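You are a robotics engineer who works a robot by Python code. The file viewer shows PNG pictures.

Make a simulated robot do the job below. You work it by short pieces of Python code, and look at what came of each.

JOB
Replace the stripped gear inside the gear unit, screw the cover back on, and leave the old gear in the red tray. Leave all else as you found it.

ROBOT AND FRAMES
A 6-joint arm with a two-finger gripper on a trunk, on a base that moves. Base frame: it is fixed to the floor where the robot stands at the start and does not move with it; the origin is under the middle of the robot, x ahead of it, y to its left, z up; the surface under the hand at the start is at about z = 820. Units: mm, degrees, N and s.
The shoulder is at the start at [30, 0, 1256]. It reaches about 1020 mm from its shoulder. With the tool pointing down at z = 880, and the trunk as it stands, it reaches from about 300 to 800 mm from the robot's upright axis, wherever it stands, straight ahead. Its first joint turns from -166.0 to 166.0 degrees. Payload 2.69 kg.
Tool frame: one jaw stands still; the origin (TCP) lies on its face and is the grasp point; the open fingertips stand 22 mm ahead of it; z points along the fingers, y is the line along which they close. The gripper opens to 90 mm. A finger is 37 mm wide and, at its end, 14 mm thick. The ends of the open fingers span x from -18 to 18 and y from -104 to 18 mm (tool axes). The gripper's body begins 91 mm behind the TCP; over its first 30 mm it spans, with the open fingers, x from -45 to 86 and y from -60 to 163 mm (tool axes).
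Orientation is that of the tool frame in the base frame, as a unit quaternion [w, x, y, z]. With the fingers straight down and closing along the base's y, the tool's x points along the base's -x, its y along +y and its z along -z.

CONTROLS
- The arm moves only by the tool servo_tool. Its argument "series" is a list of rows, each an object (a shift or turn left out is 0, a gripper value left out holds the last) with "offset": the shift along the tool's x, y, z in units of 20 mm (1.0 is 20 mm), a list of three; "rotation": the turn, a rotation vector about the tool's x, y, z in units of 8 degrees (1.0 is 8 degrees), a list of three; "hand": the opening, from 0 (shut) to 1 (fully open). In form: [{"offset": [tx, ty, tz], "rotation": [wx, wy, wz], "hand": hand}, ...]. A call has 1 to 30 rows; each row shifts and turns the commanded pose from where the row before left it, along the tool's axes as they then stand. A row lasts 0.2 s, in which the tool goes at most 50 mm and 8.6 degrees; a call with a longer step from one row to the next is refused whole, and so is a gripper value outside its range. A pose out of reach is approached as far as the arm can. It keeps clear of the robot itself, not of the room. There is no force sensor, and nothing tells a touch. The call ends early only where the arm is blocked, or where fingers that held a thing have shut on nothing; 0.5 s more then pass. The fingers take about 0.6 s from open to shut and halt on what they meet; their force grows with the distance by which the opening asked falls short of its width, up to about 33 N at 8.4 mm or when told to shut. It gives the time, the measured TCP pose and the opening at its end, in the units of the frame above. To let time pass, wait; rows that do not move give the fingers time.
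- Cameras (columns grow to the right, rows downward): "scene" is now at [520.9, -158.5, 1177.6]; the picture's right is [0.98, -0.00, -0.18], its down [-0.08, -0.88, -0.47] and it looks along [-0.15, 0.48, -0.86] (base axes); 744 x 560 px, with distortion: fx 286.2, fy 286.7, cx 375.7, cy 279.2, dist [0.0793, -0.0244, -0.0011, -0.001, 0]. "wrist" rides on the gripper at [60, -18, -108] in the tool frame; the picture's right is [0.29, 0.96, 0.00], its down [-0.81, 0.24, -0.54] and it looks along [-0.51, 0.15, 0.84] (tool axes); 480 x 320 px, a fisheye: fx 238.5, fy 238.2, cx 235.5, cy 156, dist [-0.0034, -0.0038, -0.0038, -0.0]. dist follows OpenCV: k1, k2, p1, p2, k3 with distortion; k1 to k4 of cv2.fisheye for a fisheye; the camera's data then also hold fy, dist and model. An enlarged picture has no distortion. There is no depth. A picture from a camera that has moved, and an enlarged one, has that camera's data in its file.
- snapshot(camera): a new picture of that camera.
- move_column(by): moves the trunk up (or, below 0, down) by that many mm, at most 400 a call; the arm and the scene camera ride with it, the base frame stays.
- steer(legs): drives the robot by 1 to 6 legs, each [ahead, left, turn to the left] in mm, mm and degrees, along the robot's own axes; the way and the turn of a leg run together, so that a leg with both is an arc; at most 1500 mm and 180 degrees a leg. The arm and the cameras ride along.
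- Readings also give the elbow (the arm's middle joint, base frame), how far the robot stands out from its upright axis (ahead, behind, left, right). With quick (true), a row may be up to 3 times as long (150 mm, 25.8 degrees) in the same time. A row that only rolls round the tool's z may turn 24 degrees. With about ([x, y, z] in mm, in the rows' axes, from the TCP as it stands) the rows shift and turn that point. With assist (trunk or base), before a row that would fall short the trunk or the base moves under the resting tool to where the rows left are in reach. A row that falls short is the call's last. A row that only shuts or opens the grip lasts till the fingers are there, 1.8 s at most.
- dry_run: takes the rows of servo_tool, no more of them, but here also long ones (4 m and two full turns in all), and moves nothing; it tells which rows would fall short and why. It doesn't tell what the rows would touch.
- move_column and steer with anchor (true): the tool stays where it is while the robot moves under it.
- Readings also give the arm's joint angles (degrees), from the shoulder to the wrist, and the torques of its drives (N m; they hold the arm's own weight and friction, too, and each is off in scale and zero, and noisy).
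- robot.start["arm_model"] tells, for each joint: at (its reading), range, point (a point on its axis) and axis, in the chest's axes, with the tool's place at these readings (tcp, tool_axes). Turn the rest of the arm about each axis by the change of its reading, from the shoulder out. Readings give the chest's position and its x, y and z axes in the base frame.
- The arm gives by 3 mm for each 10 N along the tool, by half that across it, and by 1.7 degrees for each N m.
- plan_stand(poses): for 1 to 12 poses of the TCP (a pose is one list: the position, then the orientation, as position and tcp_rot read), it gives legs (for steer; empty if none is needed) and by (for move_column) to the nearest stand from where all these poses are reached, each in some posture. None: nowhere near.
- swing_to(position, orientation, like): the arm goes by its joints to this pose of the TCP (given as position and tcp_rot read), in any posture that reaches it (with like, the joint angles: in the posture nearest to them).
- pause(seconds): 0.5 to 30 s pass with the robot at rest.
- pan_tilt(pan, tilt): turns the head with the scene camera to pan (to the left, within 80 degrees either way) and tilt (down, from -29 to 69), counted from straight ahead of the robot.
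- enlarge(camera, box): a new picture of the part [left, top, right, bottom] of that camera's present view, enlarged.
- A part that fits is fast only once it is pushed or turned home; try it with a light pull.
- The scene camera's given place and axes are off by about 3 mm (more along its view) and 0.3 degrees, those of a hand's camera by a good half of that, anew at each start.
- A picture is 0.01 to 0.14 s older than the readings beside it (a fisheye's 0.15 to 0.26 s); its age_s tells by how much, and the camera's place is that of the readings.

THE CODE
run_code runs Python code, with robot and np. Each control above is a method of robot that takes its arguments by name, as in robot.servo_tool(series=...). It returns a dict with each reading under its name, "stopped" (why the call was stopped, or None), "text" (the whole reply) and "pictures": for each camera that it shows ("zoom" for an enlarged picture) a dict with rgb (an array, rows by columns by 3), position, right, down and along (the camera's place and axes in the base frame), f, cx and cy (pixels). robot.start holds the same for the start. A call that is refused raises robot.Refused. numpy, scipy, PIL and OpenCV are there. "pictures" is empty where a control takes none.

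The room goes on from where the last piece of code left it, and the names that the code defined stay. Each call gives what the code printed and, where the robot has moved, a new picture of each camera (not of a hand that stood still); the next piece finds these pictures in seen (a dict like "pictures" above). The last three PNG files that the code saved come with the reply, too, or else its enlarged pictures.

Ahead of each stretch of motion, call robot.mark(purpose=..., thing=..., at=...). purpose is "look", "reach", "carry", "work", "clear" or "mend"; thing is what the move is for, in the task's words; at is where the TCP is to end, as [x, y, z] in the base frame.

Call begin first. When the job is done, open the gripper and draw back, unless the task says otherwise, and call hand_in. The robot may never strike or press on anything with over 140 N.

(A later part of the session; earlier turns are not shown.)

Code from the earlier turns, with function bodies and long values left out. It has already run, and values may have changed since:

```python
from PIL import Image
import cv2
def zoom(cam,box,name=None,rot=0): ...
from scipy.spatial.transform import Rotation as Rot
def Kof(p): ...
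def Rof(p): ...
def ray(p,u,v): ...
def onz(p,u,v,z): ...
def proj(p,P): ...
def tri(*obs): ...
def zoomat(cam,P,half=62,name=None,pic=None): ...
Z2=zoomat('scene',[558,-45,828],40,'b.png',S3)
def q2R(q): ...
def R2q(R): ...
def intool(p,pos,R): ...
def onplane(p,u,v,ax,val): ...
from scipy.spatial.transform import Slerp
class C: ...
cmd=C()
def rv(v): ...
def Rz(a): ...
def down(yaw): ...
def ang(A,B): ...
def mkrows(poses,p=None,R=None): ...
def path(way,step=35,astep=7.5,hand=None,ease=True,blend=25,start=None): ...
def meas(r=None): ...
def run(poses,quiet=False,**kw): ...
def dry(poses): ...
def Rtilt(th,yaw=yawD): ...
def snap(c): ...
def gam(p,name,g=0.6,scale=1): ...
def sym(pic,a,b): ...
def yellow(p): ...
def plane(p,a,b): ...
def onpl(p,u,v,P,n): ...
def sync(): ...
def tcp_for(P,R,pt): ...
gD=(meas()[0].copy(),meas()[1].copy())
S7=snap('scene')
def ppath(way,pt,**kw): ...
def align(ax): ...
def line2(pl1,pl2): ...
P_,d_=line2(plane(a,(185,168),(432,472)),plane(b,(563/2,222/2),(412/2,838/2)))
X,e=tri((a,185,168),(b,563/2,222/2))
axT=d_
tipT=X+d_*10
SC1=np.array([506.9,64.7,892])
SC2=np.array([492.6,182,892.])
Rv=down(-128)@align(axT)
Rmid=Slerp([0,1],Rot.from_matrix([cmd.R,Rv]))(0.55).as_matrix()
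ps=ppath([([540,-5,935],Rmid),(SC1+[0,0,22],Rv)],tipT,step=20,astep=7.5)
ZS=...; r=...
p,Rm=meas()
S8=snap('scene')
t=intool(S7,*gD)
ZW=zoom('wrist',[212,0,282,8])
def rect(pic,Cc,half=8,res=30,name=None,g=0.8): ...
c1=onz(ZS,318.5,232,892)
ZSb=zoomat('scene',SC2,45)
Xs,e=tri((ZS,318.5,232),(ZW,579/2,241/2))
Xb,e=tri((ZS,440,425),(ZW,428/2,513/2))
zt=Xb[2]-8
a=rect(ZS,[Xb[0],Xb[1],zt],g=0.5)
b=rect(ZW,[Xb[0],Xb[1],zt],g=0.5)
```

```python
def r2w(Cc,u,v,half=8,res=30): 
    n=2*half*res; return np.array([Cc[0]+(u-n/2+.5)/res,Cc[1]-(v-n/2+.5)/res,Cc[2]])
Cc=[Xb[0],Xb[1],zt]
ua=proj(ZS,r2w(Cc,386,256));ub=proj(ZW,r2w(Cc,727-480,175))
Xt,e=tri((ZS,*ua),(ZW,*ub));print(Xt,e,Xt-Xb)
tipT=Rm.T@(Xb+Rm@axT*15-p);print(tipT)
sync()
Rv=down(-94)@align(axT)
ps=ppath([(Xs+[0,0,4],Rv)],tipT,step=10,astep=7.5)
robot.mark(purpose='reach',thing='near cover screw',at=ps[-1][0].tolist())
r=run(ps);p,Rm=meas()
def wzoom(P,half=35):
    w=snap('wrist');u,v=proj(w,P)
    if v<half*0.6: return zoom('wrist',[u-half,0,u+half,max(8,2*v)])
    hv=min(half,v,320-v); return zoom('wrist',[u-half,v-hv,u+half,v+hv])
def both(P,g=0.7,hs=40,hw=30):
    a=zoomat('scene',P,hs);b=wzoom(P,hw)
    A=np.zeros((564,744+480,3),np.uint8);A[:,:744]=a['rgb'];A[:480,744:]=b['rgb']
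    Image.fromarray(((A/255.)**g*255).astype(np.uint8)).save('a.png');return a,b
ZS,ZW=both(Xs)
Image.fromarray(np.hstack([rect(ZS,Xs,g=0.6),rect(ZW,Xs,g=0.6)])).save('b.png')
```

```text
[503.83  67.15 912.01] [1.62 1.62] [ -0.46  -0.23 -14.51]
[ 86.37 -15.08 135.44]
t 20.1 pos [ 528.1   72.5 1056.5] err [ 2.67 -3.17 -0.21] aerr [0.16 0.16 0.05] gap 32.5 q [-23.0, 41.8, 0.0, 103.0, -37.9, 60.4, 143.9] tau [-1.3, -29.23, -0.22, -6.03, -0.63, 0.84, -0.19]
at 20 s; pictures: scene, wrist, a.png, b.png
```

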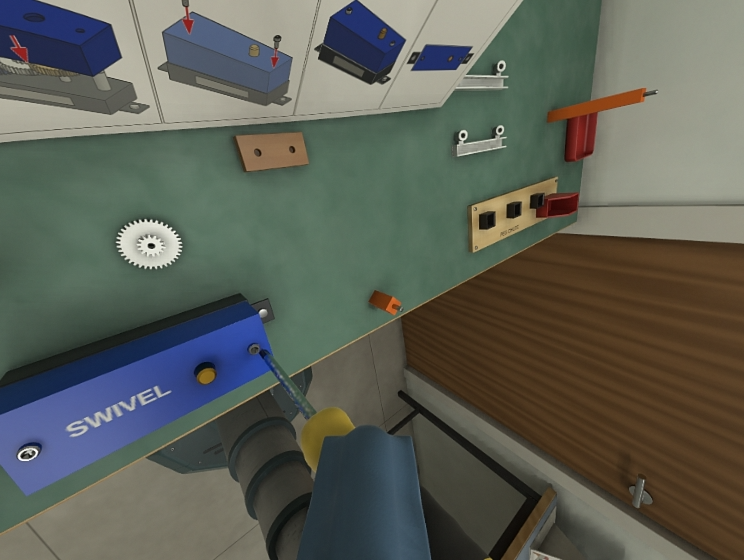

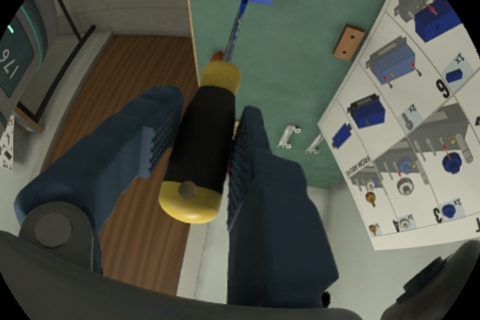

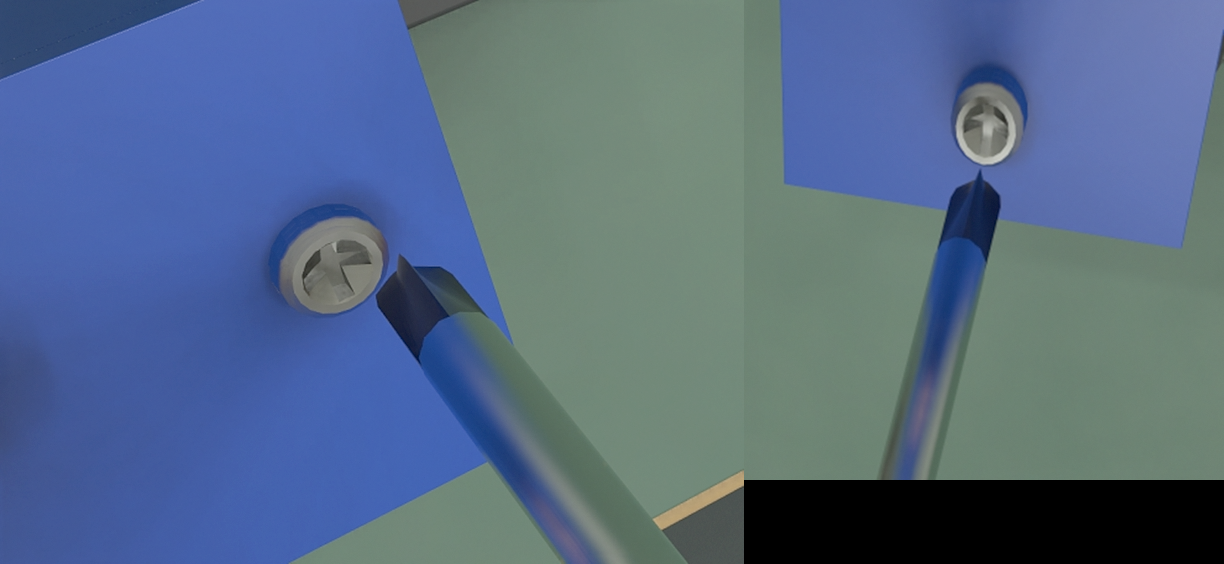

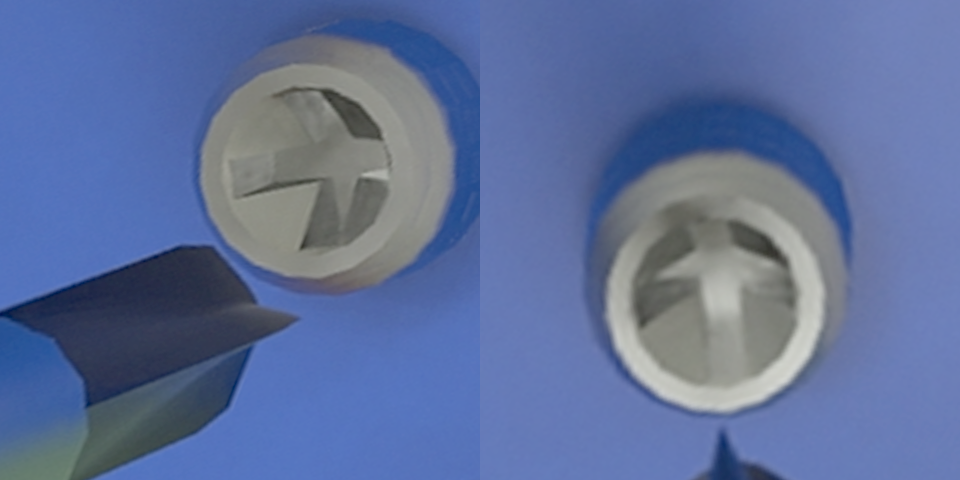

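```python
def rel(a,b,Cc,sa,sb,ta,tb):
    S_=tri((a,*proj(a,r2w(Cc,*sa))),(b,*proj(b,r2w(Cc,*sb))));T_=tri((a,*proj(a,r2w(Cc,*ta))),(b,*proj(b,r2w(Cc,*tb))))
    print('screw',S_,'tip',T_,'d',S_[0]-T_[0]);return S_[0],T_[0]
Xs,Xt=rel(ZS,ZW,Xs,(308,170),(235,303),(255,322),(248,470))
S9=seen['scene'];W9=seen['wrist']
d=Xs-Xt+[0,0,1.5]
r=run([(cmd.p+d*[.6,.6,.3],cmd.R),(cmd.p+d,cmd.R)]);p,Rm=meas()
ZS,ZW=both(Xs)
Image.fromarray(np.hstack([rect(ZS,Xs,g=0.6),rect(ZW,Xs,g=0.6)])).save('a.png')
```

```text
screw (array([510.59,  64.71, 894.1 ]), array([2.25, 2.25])) tip (array([510.85,  60.69, 897.3 ]), array([1.78, 1.78])) d [-0.26  4.03 -3.19]
t 20.9 pos [ 526.1   76.4 1056.3] err [ 0.92 -3.3   1.28] aerr [0.2  0.01 0.21] gap 32.5 q [-23.4, 42.0, 0.0, 102.8, -37.7, 60.5, 144.2] tau [-2.51, -29.47, 0.55, -5.88, -0.7, 0.81, -0.15]
at 21 s; pictures: scene, wrist, a.png
```

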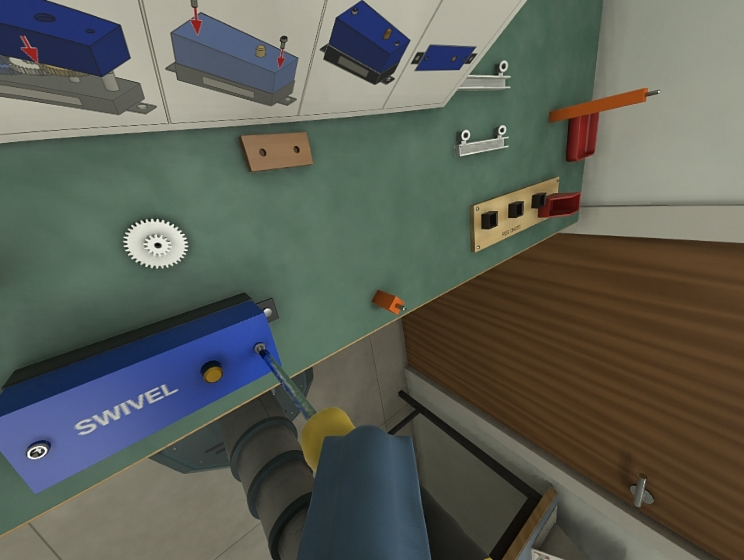

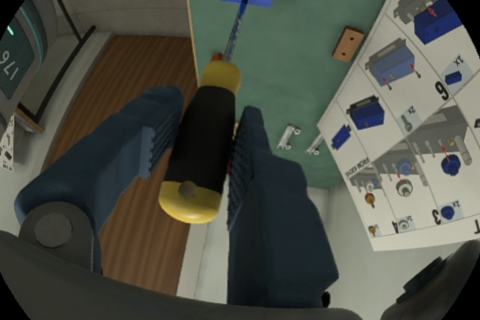

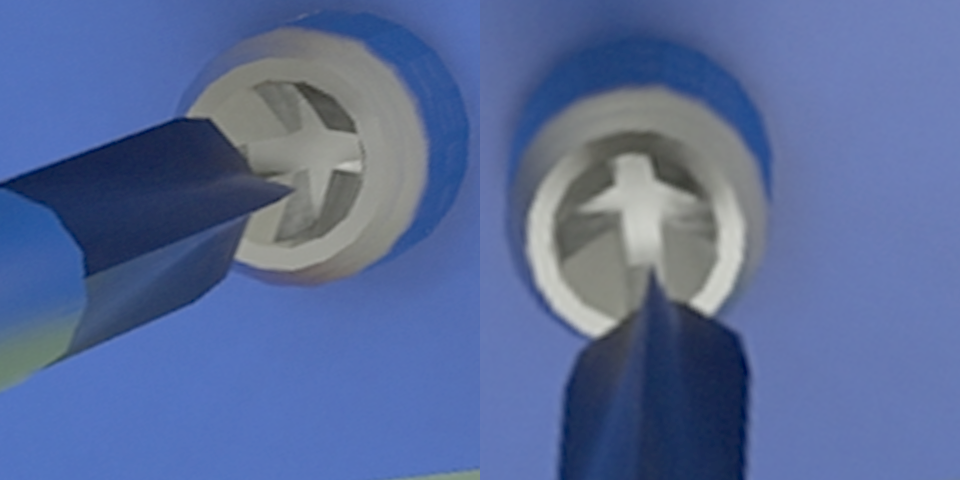

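```python
Xs,Xt=rel(ZS,ZW,Xs,(279,164),(157,237),(250,195),(176,305))
d=Xs-Xt
robot.mark(purpose='work',thing='near cover screw',at=(cmd.p+d+[0,0,-5]).tolist())
r=run([(cmd.p+d*[1,1,.5],cmd.R),(cmd.p+d+[0,0,-2],cmd.R),(cmd.p+d+[0,0,-5],cmd.R)]);p,Rm=meas()
print('tip by reading',p+Rm@tipT)
ZS,ZW=both(Xs)
Image.fromarray(np.hstack([rect(ZS,Xs,12,20,g=0.6),rect(ZW,Xs,12,20,g=0.6)])).save('b.png')
```

```text
screw (array([508.91,  65.09, 891.35]), array([2.01, 2.01])) tip (array([509.65,  64.75, 894.65]), array([1.98, 1.98])) d [-0.74  0.34 -3.31]
t 21.8 pos [ 526.7   76.6 1048.1] err [ 2.26 -3.43  1.39] aerr [ 0.17 -0.17  0.13] gap 32.5 q [-23.5, 42.9, 0.0, 102.6, -38.0, 60.2, 144.7] tau [-2.01, -25.53, -0.24, -5.57, -0.09, 0.08, -0.19]
tip by reading [510.36  64.37 888.06]
at 22 s; pictures: scene, wrist, a.png, b.png
```

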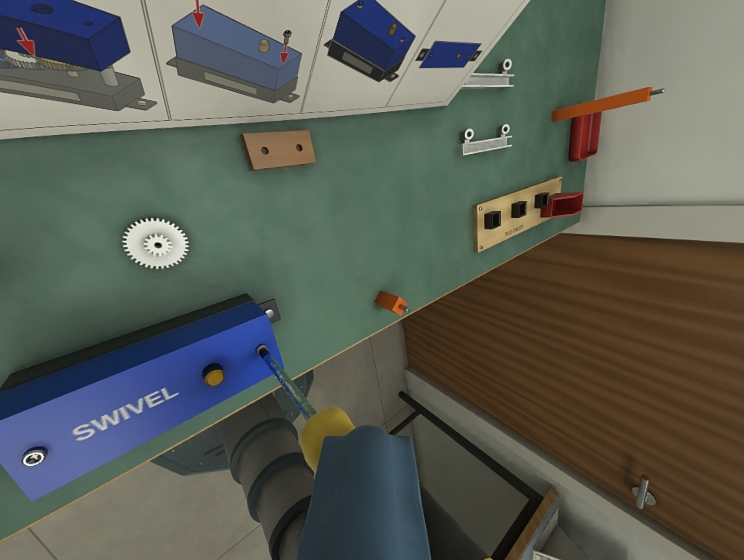

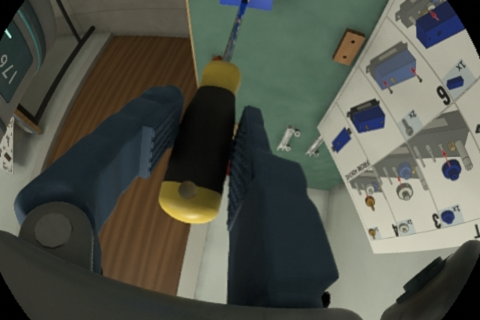

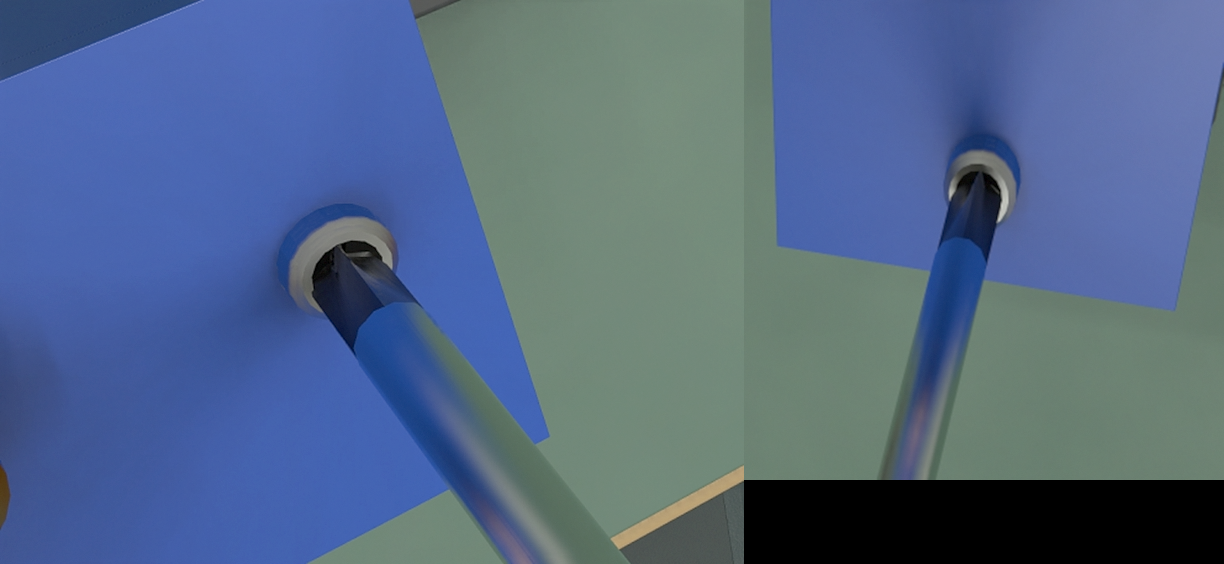

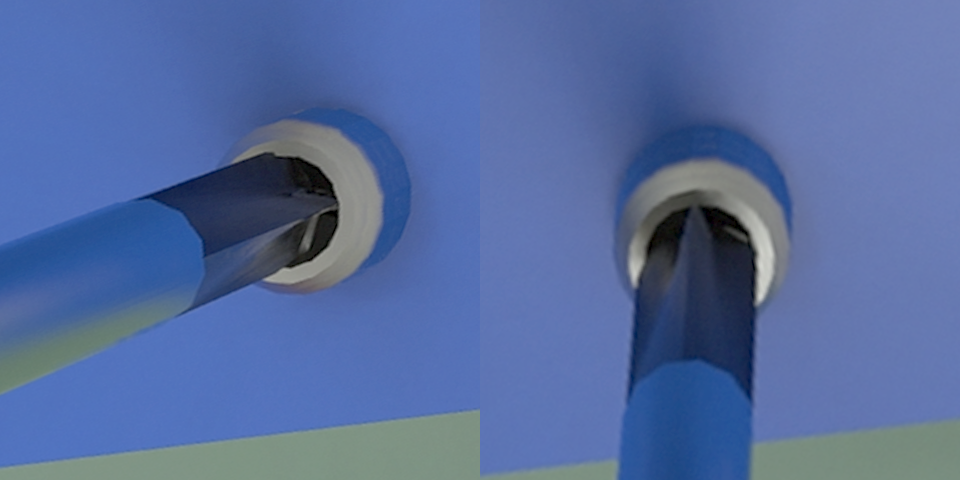

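```python
pv=np.array([-8,-16,13.]); Pw=cmd.p+cmd.R@pv; R0=cmd.R.copy(); print(Pw)
def piv(a): 
    Rn=R0@rv([0,a,0]); return [Pw-Rn@pv,Rn,None]
ps=[[cmd.p,cmd.R,31/90]]+[piv(a) for a in (3,7,11)]
print(ps[-1][1][:,2])
r=run(ps);p,Rm=meas()
ZS,ZW=both(Xs+[0,0,20],hs=60,hw=45)
```

```text
[ 507.47   66.97 1041.19]
[-0.03 -0.44 -0.9 ]
t 23.1 pos [ 525.1   75.6 1049.9] err [ 0.75 -3.12  0.58] aerr [-0.09 -0.11 -0.07] gap 32.8 q [-19.8, 38.4, 0.0, 106.5, -31.6, 50.7, 137.4] tau [-1.76, -25.08, 0.69, -6.16, -0.04, 0.0, -0.04]
at 23 s; pictures: scene, wrist, a.png
```

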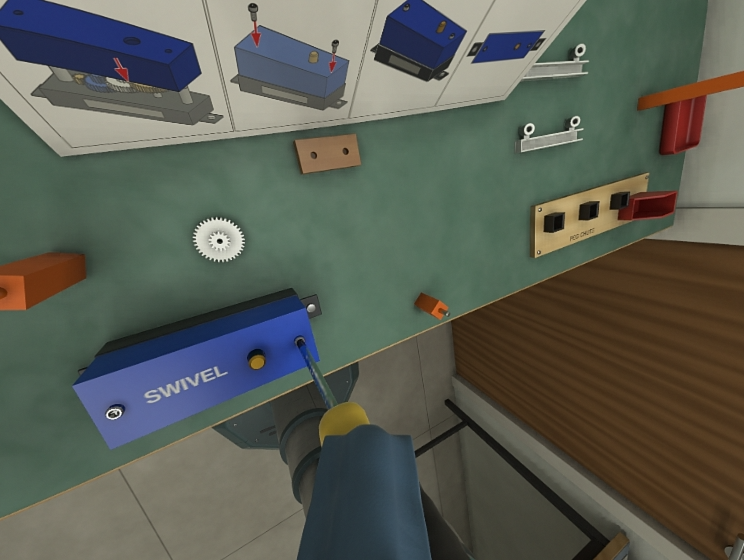

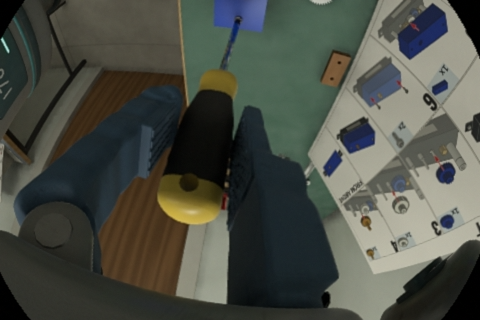

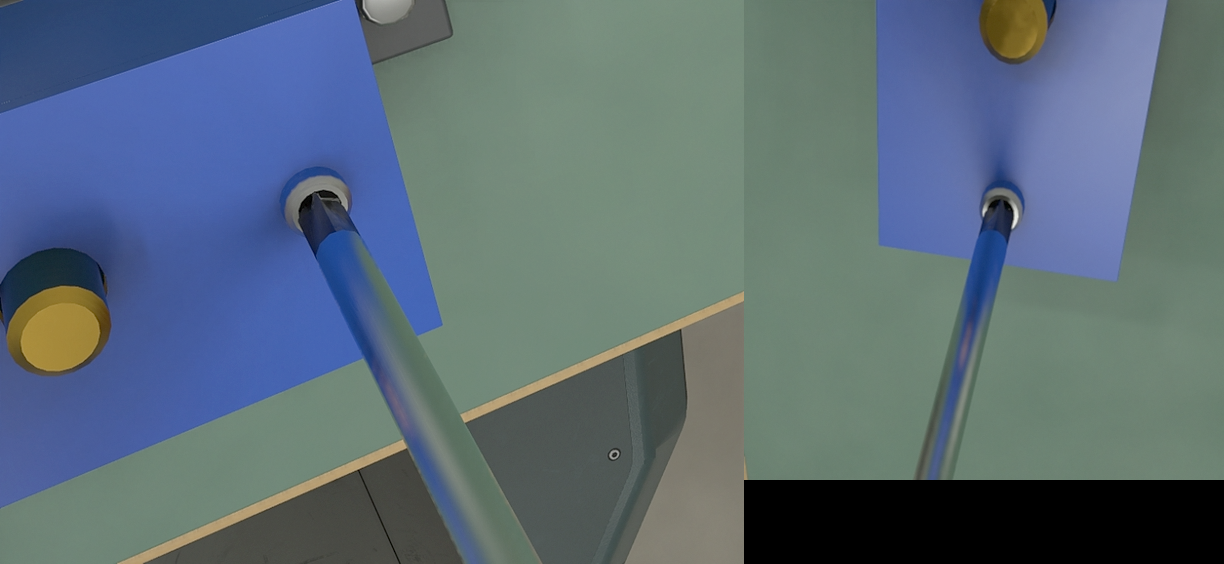

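```python
a=intool(ZS,p,Rm);b=intool(ZW,p,Rm)
print(line2(plane(a,(338,247),(505,563)),plane(b,(993-744,240),(933-744,479))))
ps=[piv(a) for a in (15,20,25,30,34,37)]
r=run(ps);p,Rm=meas()
ZS,ZW=both(Xs+[0,0,30],hs=60,hw=35)
```

```text
(array([ -5.51, -15.35,  12.  ]), array([0.44, 0.  , 0.9 ]))
t 24.8 pos [ 525.2   70.9 1053.7] err [ 1.19 -2.95 -0.46] aerr [-0.06 -0.03 -0.13] gap 32.1 q [-8.2, 32.2, 0.0, 113.0, -0.3, 34.7, 102.4] tau [-2.21, -26.82, 0.02, -7.29, 0.06, -0.03, -0.03]
at 25 s; pictures: scene, wrist, a.png
```

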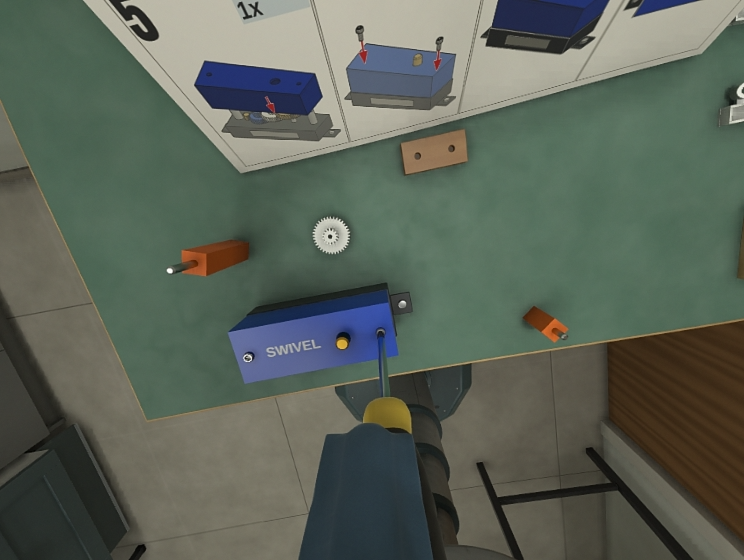

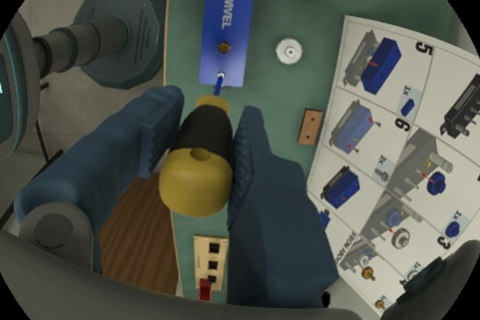

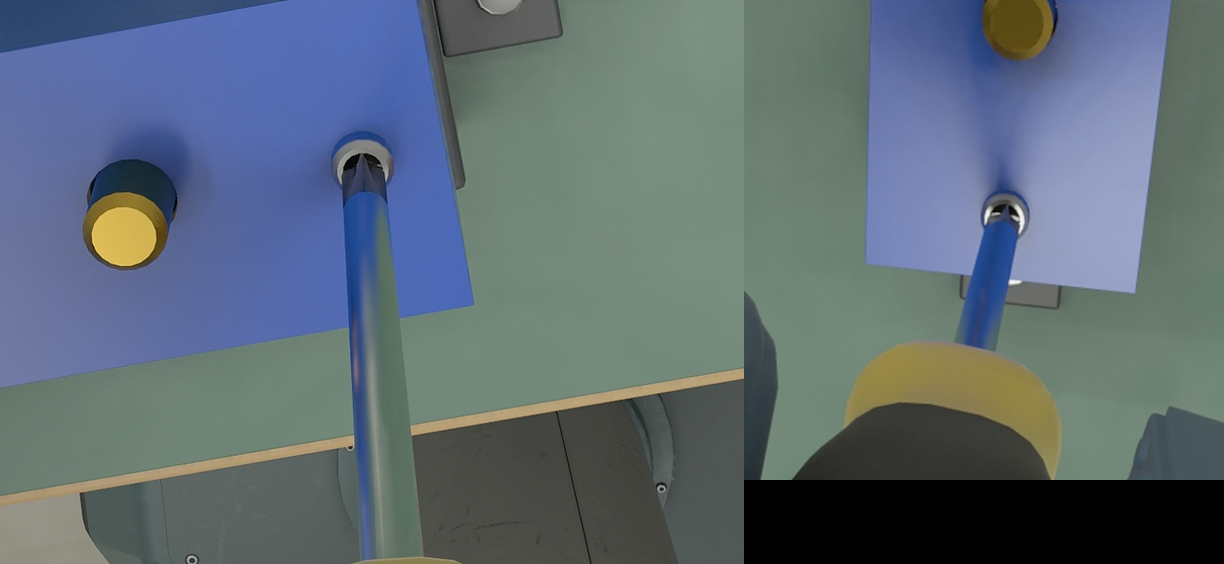

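```python
a=intool(ZS,p,Rm);b=intool(ZW,p,Rm)
np.set_printoptions(precision=3)
print(line2(plane(a,(365.5,205),(391,555)),plane(b,(1002-744,232),(976.5-744,344))),tri((a,363,169),(b,1004.5-744,219)))
r=run([[cmd.p,cmd.R,0.0]]);p,Rm=meas();print(r['text'])
ZS,ZW=both(Xs+[0,0,30],hs=60,hw=35)
S10=snap('scene');W10=snap('wrist');pose10=(p,Rm)
```

```text
(array([ -7.424, -15.588,  12.   ]), array([0.015, 0.002, 1.   ])) (array([ -6.261, -14.725, 163.094]), array([1.256, 1.256]))
t 25.6 pos [ 525.3   70.7 1053.7] err [ 1.291 -3.154 -0.457] aerr [-0.137  0.057 -0.129] gap 31.4 q [-8.0, 32.1, 0.0, 113.0, -0.1, 34.6, 102.1] tau [-1.49, -26.14, -0.25, -7.52, -0.13, -0.09, -0.22]
time_s: 25.6
position: [525.3, 70.7, 1053.7]
tcp_rot: [0.001, 0.731, 0.683, 0.0]
finger_gap: 31.4
joint angles: [-8.0, 32.1, 0.0, 113.0, -0.1, 34.6, 102.1]
joint torques: [-1.49, -26.14, -0.25, -7.52, -0.13, -0.09, -0.22]
elbow: [278.3, 34.4, 1577.4]
joints allow a turn about the tool's z of: [70.0, -270.0]
trunk travel left (down, up): [-325.0, 215.0]
robot x, y, heading: [0.5, 1.4, 0.1]
stands out: [647.0, 270.0, 270.0, 270.0]
chest position: [4.5, 0.3, 1255.2]
chest axes: [[1.0, 0.0, -0.0032], [0.0, 1.0, -0.0005], [0.0032, 0.0005, 1.0]]
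head pan, tilt: [0.0, 14.0]
at 26 s; pictures: scene, wrist, a.png
```

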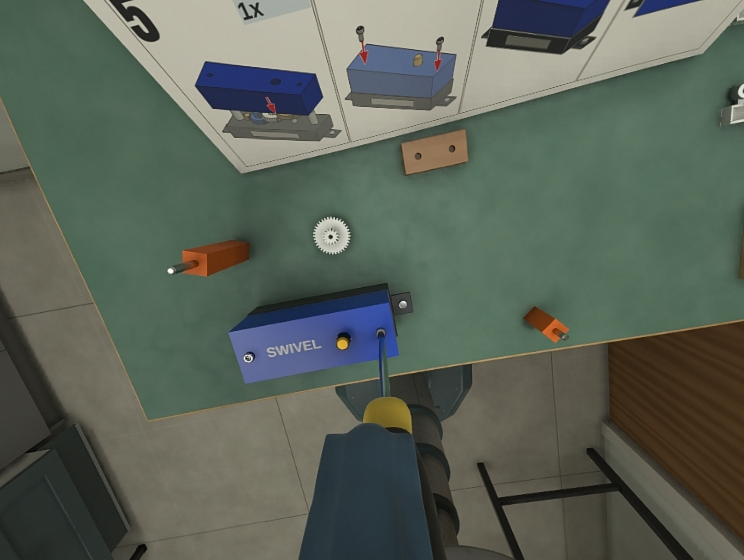

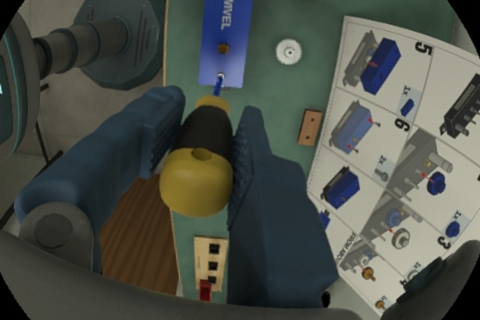

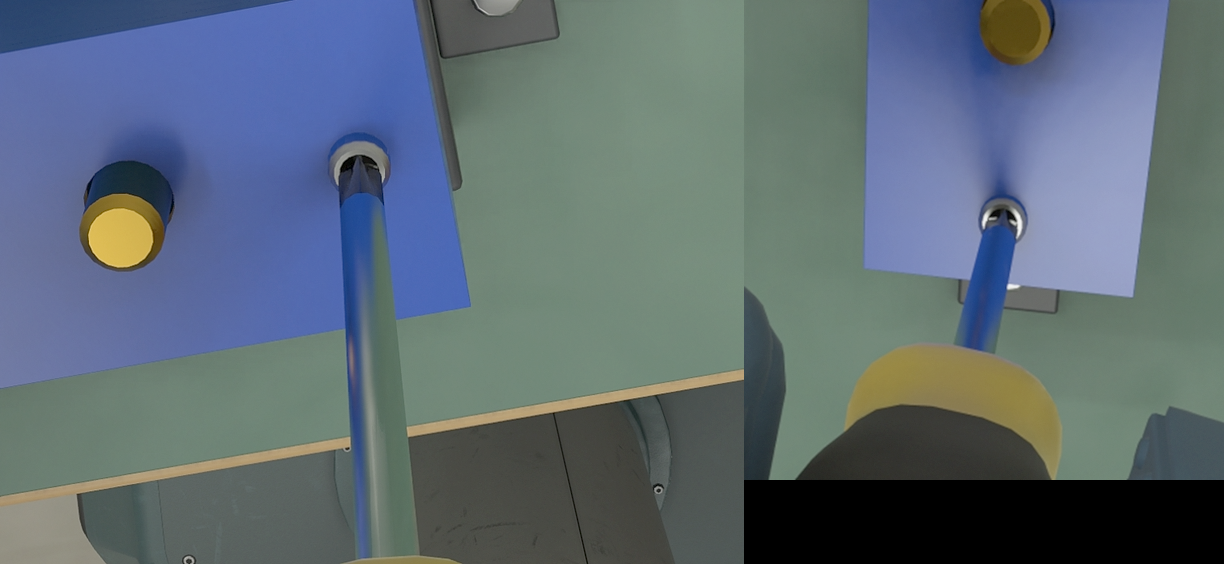

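```python
tipT=np.array([-6.5,-15.2,166.]);axT=np.array([0,0,1.])
def roll(total,dz=0,first=(6,14),mx=22.5,start=None,dxy=(0,0)):
    """turn about the shaft; total>0 is anticlockwise seen from above"""
    p0,R0=start or (cmd.p,cmd.R);T=p0+R0@tipT;s=np.sign(total);rem=abs(total)-sum(first)
    n=max(1,int(np.ceil(rem/mx-1e-6)));A=np.cumsum(list(first)+[rem/n]*n);out=[]
    for a in A:
        Rn=R0@rv([0,0,-s*a]);out.append([T+np.array([dxy[0],dxy[1],dz])*a/abs(total)-Rn@tipT,Rn,None])
    return out
dry(roll(270))
st=(cmd.p+[0,0,-2],cmd.R)
r=run([[st[0],st[1],None]]+roll(90,0.2,first=(4,8,12),mx=17,start=st));p,Rm=meas()
print('tip',p+Rm@tipT)
def look_tip(name='a.png'):
    p,Rm=meas();return both(p+Rm@(tipT-[0,0,5]),hs=40,hw=26)
ZS,ZW=look_tip()
```

```text
every row is in reach
Traceback (most recent call last):
  File "code28", line 11, in <module>
    r=run([[st[0],st[1],None]]+roll(90,0.2,first=(4,8,12),mx=17,start=st));p,Rm=meas()
  File "code10", line 37, in run
    r=robot.servo_tool(series=mkrows(ch),**kw); cmd.last=r
Refused: row 4 steps farther than a row can; nothing moved
at 26 s; pictures: scene, wrist
```

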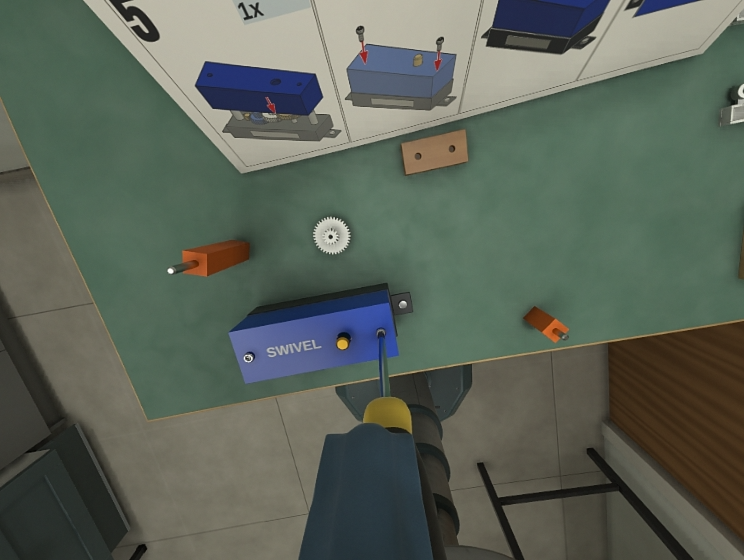

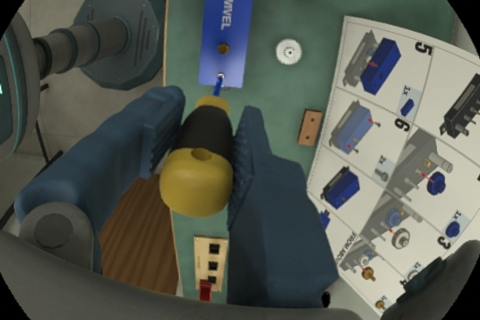

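```python
def mkrows(poses,p=None,R=None,about=None):
    p=cmd.p if p is None else p; R=cmd.R if R is None else R; rows=[]; ab=np.zeros(3) if about is None else np.array(about)
    for P in poses:
        row={'offset':(R.T@(P[0]+P[1]@ab-p-R@ab)/20).round(7).tolist(),'rotation':(ang(R,P[1])/8).round(7).tolist()}
        if len(P)>2 and P[2] is not None: row['hand']=float(P[2])
        rows.append(row); p,R=np.array(P[0],float),P[1]
    return rows
LOG=[]
def run(poses,quiet=False,**kw):
    n=len(poses);k=int(np.ceil(n/30));m=int(np.ceil(n/k))
    for i in range(0,n,m):
        ch=poses[i:i+m]
        r=robot.servo_tool(series=mkrows(ch,about=kw.get('about')),**kw); cmd.last=r
        cmd.p,cmd.R=np.array(ch[-1][0],float),ch[-1][1]
        LOG.append((cmd.p.copy(),cmd.R.copy(),{k_:v for k_,v in r.items() if k_!='pictures'}))
        for c in ch:
            if len(c)>2 and c[2] is not None: cmd.h=c[2]
        if r['stopped'] or 'short' in r['text']:
            print('STOPPED',r['text']); raise RuntimeError(r['stopped'])
    p,R=meas(r)
    if not quiet: print('t',r['time_s'],'pos',p,'err',p-cmd.p,'aerr',ang(cmd.R,R),'gap',r['finger_gap'],'q',r['joint angles'],'tau',r['joint torques'])
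    return r
np.set_printoptions(precision=2)
ps=[[st[0],st[1],None]]+roll(90,0,first=(4,8,12),mx=17,start=st)
try: r=run(ps,about=tipT.tolist()); KW=dict(about=tipT.tolist())
except robot.Refused as e:
    print(e); r=run(ps,quick=True); KW=dict(quick=True)
p,Rm=meas();print('tip',p+Rm@tipT)
def look_tip(name='a.png'):
    p,Rm=meas();return both(p+Rm@(tipT-[0,0,5]),hs=40,hw=26)
ZS,ZW=look_tip()
```

```text
row 4 steps farther than a row can; nothing moved
t 27.7 pos [ 504.2   81.3 1053.1] err [ 1.23 -2.75  0.94] aerr [ 0.1   0.17 -0.  ] gap 31.4 q [-9.7, 30.6, 0.0, 116.2, -0.2, 33.3, 13.9] tau [-2.24, -20.91, -0.21, -5.88, -0.15, -0.29, -0.08]
tip [508.93  65.04 887.14]
at 28 s; pictures: scene, wrist, a.png
```

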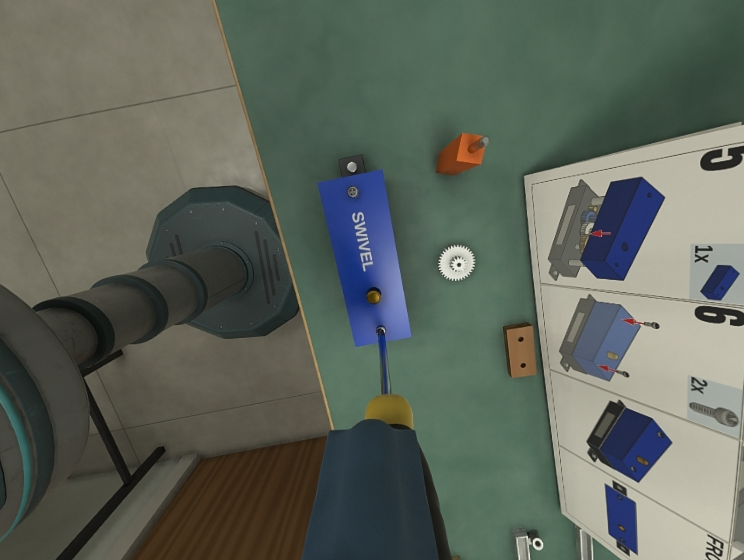

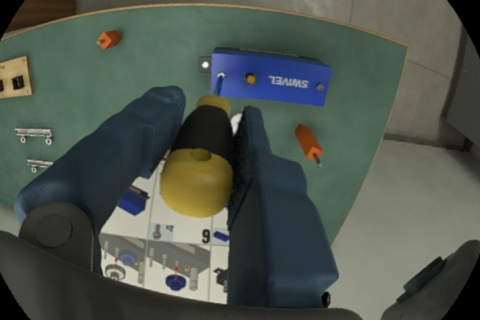

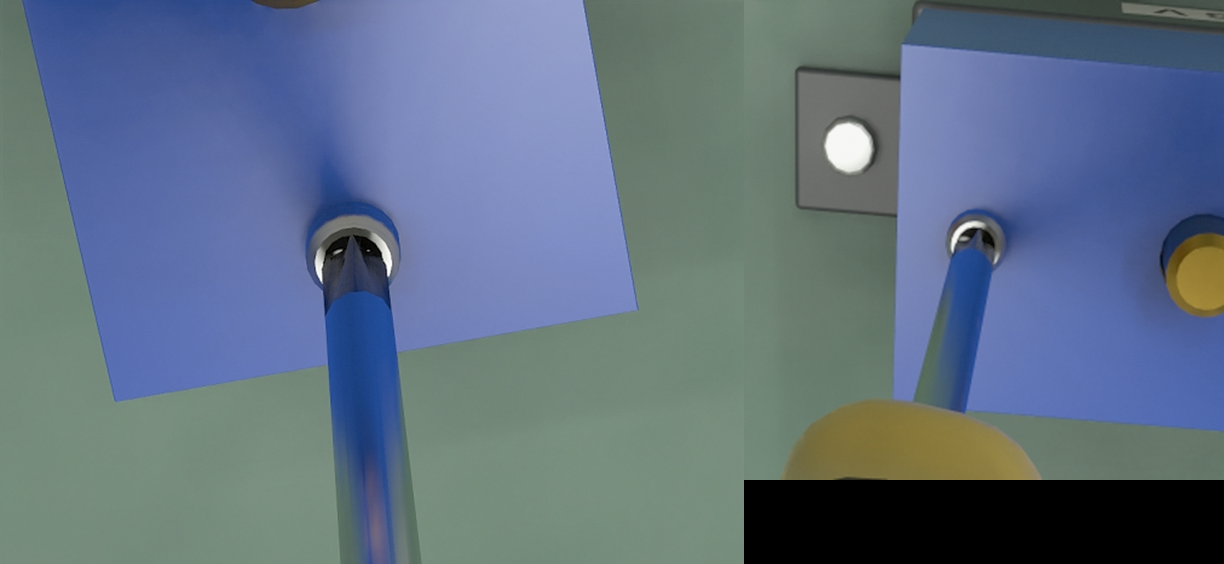

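```python
CAL=[(pose10,S10,W10)]
def keep(): CAL.append((meas(),snap('scene'),snap('wrist')))
keep()
r=run(roll(178,1.0,first=(10,),mx=21),quick=True);p,Rm=meas();print('tip',p+Rm@tipT)
keep()
ZS,ZW=look_tip()
```

```text
t 30.0 pos [ 512.7   49.8 1054.1] err [-0.56 -2.84  0.88] aerr [-0.12 -0.4   0.17] gap 31.4 q [-5.9, 31.1, 0.0, 115.2, -0.3, 34.1, -167.8] tau [-1.17, -24.98, -0.24, -7.52, -0.01, -1.05, -0.07]
tip [506.52  65.02 888.09]
at 30 s; pictures: scene, wrist, a.png
```

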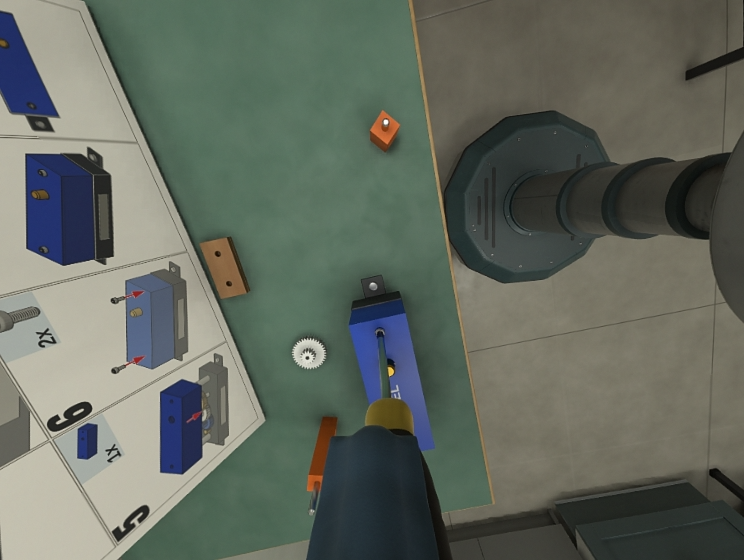

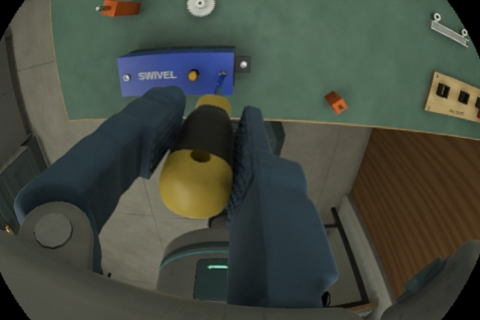

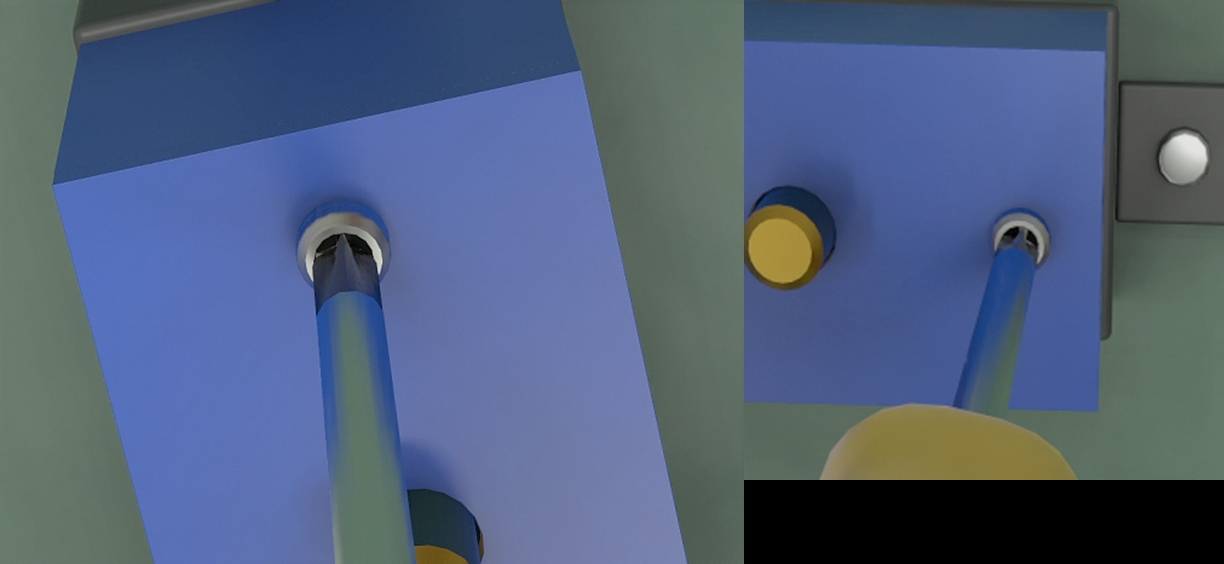

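```python
def back(total,lift=8.5,drop=0):
    a=[[cmd.p+[0,0,lift*.55],cmd.R,None],[cmd.p+[0,0,lift],cmd.R,None]]
    b=roll(total-np.sign(total)*10,0,first=(12,),mx=25,start=a[-1][:2])
    c=roll(np.sign(total)*10,-drop,first=(),start=b[-1][:2])
    return a+b+c
r=run(back(-270),quick=True);p,Rm=meas();print('tip',p+Rm@tipT)
ZS,ZW=look_tip()
Xs=np.array([508.5,65,892.]);Image.fromarray(np.hstack([rect(ZS,Xs,g=0.6),rect(ZW,Xs,g=0.6)])).save('b.png')
```

```text
t 33.2 pos [ 525.3   69.9 1059.4] err [ 1.11 -3.41 -2.26] aerr [ 0.01 -0.27 -0.34] gap 31.4 q [-8.2, 31.5, 0.0, 112.8, -0.7, 35.6, 104.5] tau [-1.98, -24.68, 0.26, -7.51, -0.19, -0.06, -0.27]
tip [509.24  63.77 893.47]
at 33 s; pictures: scene, wrist, a.png, b.png
```

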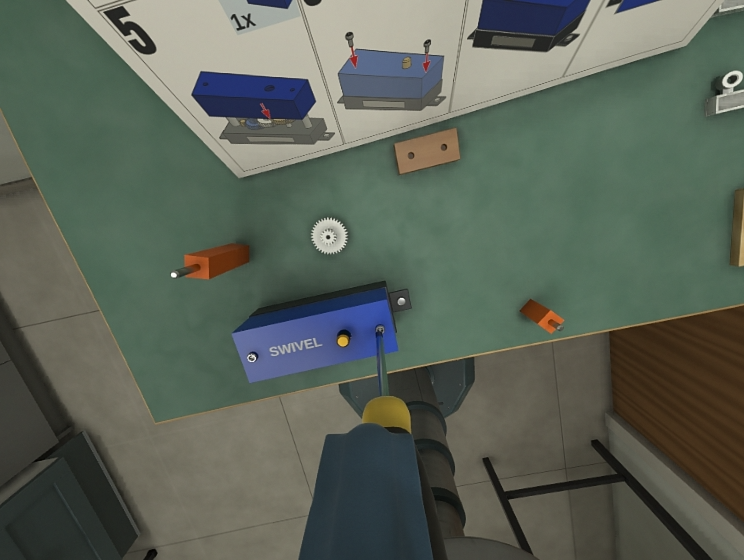

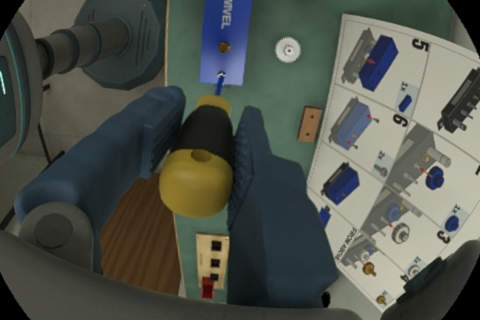

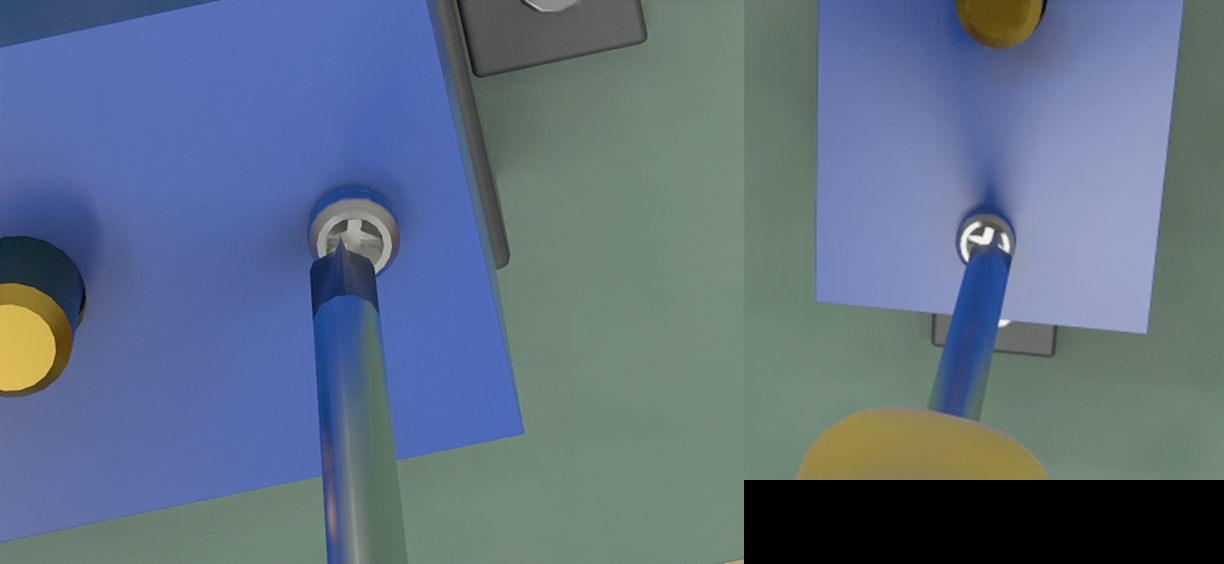

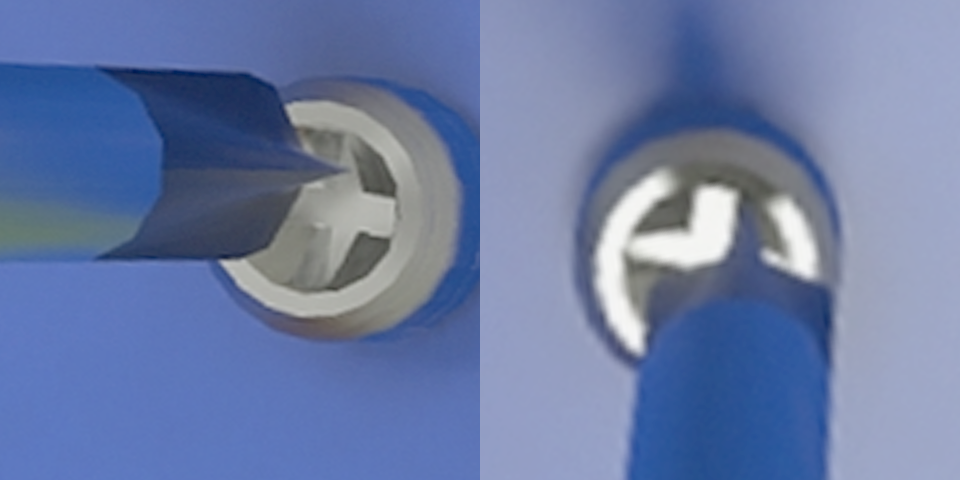

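```python
def fwd(total,drop=7.5,dxy=(0,0),dz=0.7,first=(5,12)):
    d=np.array([dxy[0],dxy[1],-drop])
    a=[[cmd.p+d*[1,1,.55],cmd.R,None],[cmd.p+d,cmd.R,None]]
    return a+roll(total,dz,first=first,mx=23,start=a[-1][:2])
Zprev=(ZS,ZW)
r=run(fwd(270,7.5,(-0.4,-0.7)),quick=True);p,Rm=meas();print('tip',p+Rm@tipT)
ZS,ZW=look_tip()
```

```text
t 36.7 pos [ 512.7   49.4 1055.5] err [-0.16 -2.54  0.58] aerr [-0.22 -0.28 -0.17] gap 31.4 q [-5.9, 30.9, 0.0, 115.1, -0.6, 34.2, -167.6] tau [-0.16, -26.16, -0.42, -7.88, -0.28, -0.6, 0.0]
tip [506.74  64.24 889.45]
at 37 s; pictures: scene, wrist, a.png
```

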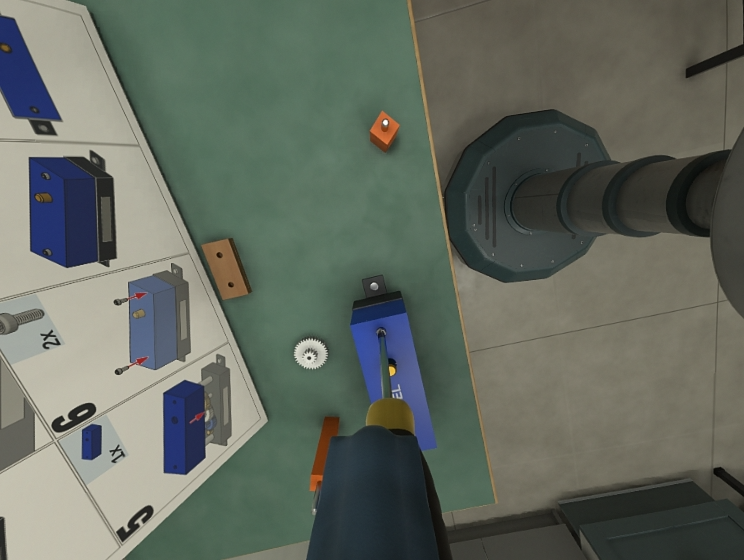

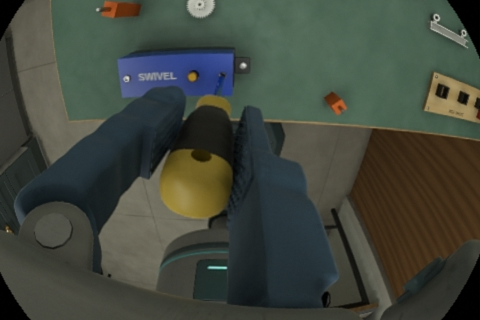

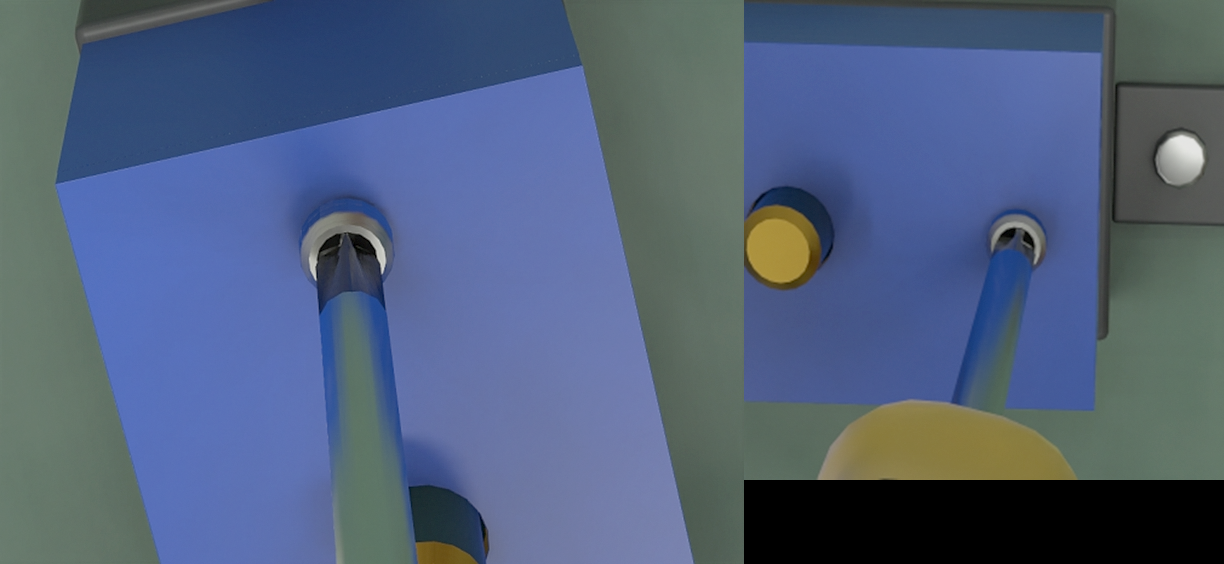

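```python
def tmatch(ref,uv,cur,h=25,search=45,guess=None):
    A=ref['rgb'].astype(np.float32);B=cur['rgb'].astype(np.float32);u,v=int(round(uv[0])),int(round(uv[1]))
    T=A[max(0,v-h):v+h+1,max(0,u-h):u+h+1];ou,ov=u-max(0,u-h),v-max(0,v-h)
    gu,gv=(u,v) if guess is None else (int(guess[0]),int(guess[1]))
    x0,y0=max(0,gu-h-search),max(0,gv-h-search);S_=B[y0:gv+h+search+1,x0:gu+h+search+1]
    M=cv2.matchTemplate(S_,T,cv2.TM_CCOEFF_NORMED);_,sc,_,(i,j)=cv2.minMaxLoc(M)
    sub=lambda a,b,c:0.5*(a-c)/(a-2*b+c)
    di=sub(*M[j,i-1:i+2]) if 0<i<M.shape[1]-1 else 0;dj=sub(*M[j-1:j+2,i]) if 0<j<M.shape[0]-1 else 0
    return np.array([x0+i+di+ou+uv[0]-u,y0+j+dj+ov+uv[1]-v]),sc
ZC=887.5
def height(cur,REF):
    ref,cs,s,band=REF
    m=[tmatch(ref,c,cur) for c in cs];ms,sc=tmatch(ref,(s[0],s[1]-22),cur,h=34);ms=ms+[0,22];mb,scb=tmatch(ref,band,cur,h=36)
    def off(pic,cs_,s_): return onz(pic,*s_,ZC)-np.mean([onz(pic,*c,ZC) for c in cs_],0)
    d=off(cur,[x[0] for x in m],ms)-off(ref,cs,s);o,dr=ray(cur,*ms);t=dr[:2]/-dr[2]
    return float(d[:2]@t/(t@t)),float(np.cross(t/np.linalg.norm(t),d[:2])),sc,min(x[1] for x in m),(mb-ms-(np.array(band)-s))
REF1=(ZS,[(56,183),(583,65)],(347.5,256),(352,325))
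hs=[];tiles=[]
for i in range(3):
    r=run(back(-270,9),quick=True,quiet=True)
    r=run(fwd(270,9.3 if i==0 else 9,dz=0.6),quick=True)
    ZS,ZW=look_tip();h=height(ZS,REF1);print(h);tiles.append(ZS['rgb'][150:370,240:460])
    if h[2]<0.8: break
Image.fromarray(np.hstack(tiles)).save('b.png')
```

```text
t 43.3 pos [ 513.1   48.4 1054.7] err [ 0.24 -3.54 -0.52] aerr [-0.21  0.07  0.06] gap 31.4 q [-5.9, 30.8, 0.0, 115.4, -0.5, 33.7, -167.6] tau [-0.82, -25.22, 0.03, -8.19, -0.12, -0.78, -0.05]
(0.6098758063931952, -0.11248200242884829, 0.9879478812217712, 0.994117796421051, array([-0.25, -0.67]))
t 50.6 pos [ 513.4   50.4 1055.9] err [ 0.54 -1.54  0.08] aerr [-0.35 -0.39  0.17] gap 31.4 q [-6.2, 30.9, 0.0, 115.1, -0.9, 34.2, -166.9] tau [-1.9, -25.83, 0.04, -9.05, -0.18, -1.0, -0.07]
(0.7926716115844763, -0.1321431013400797, 0.9507390856742859, 0.9926639199256897, array([-0.49,  0.22]))
t 57.4 pos [ 514.4   50.6 1056.4] err [ 1.54 -1.34 -0.02] aerr [-0.47 -0.49 -0.4 ] gap 30.8 q [-6.1, 30.9, 0.0, 114.7, -0.6, 34.8, -167.8] tau [-2.12, -24.74, 0.04, -7.61, -0.05, -0.84, -0.01]
(1.1532687196871156, 0.03250510953275502, 0.8807043433189392, 0.9951770901679993, array([-1.02,  3.58]))
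at 57 s; pictures: scene, wrist, a.png, b.png
```

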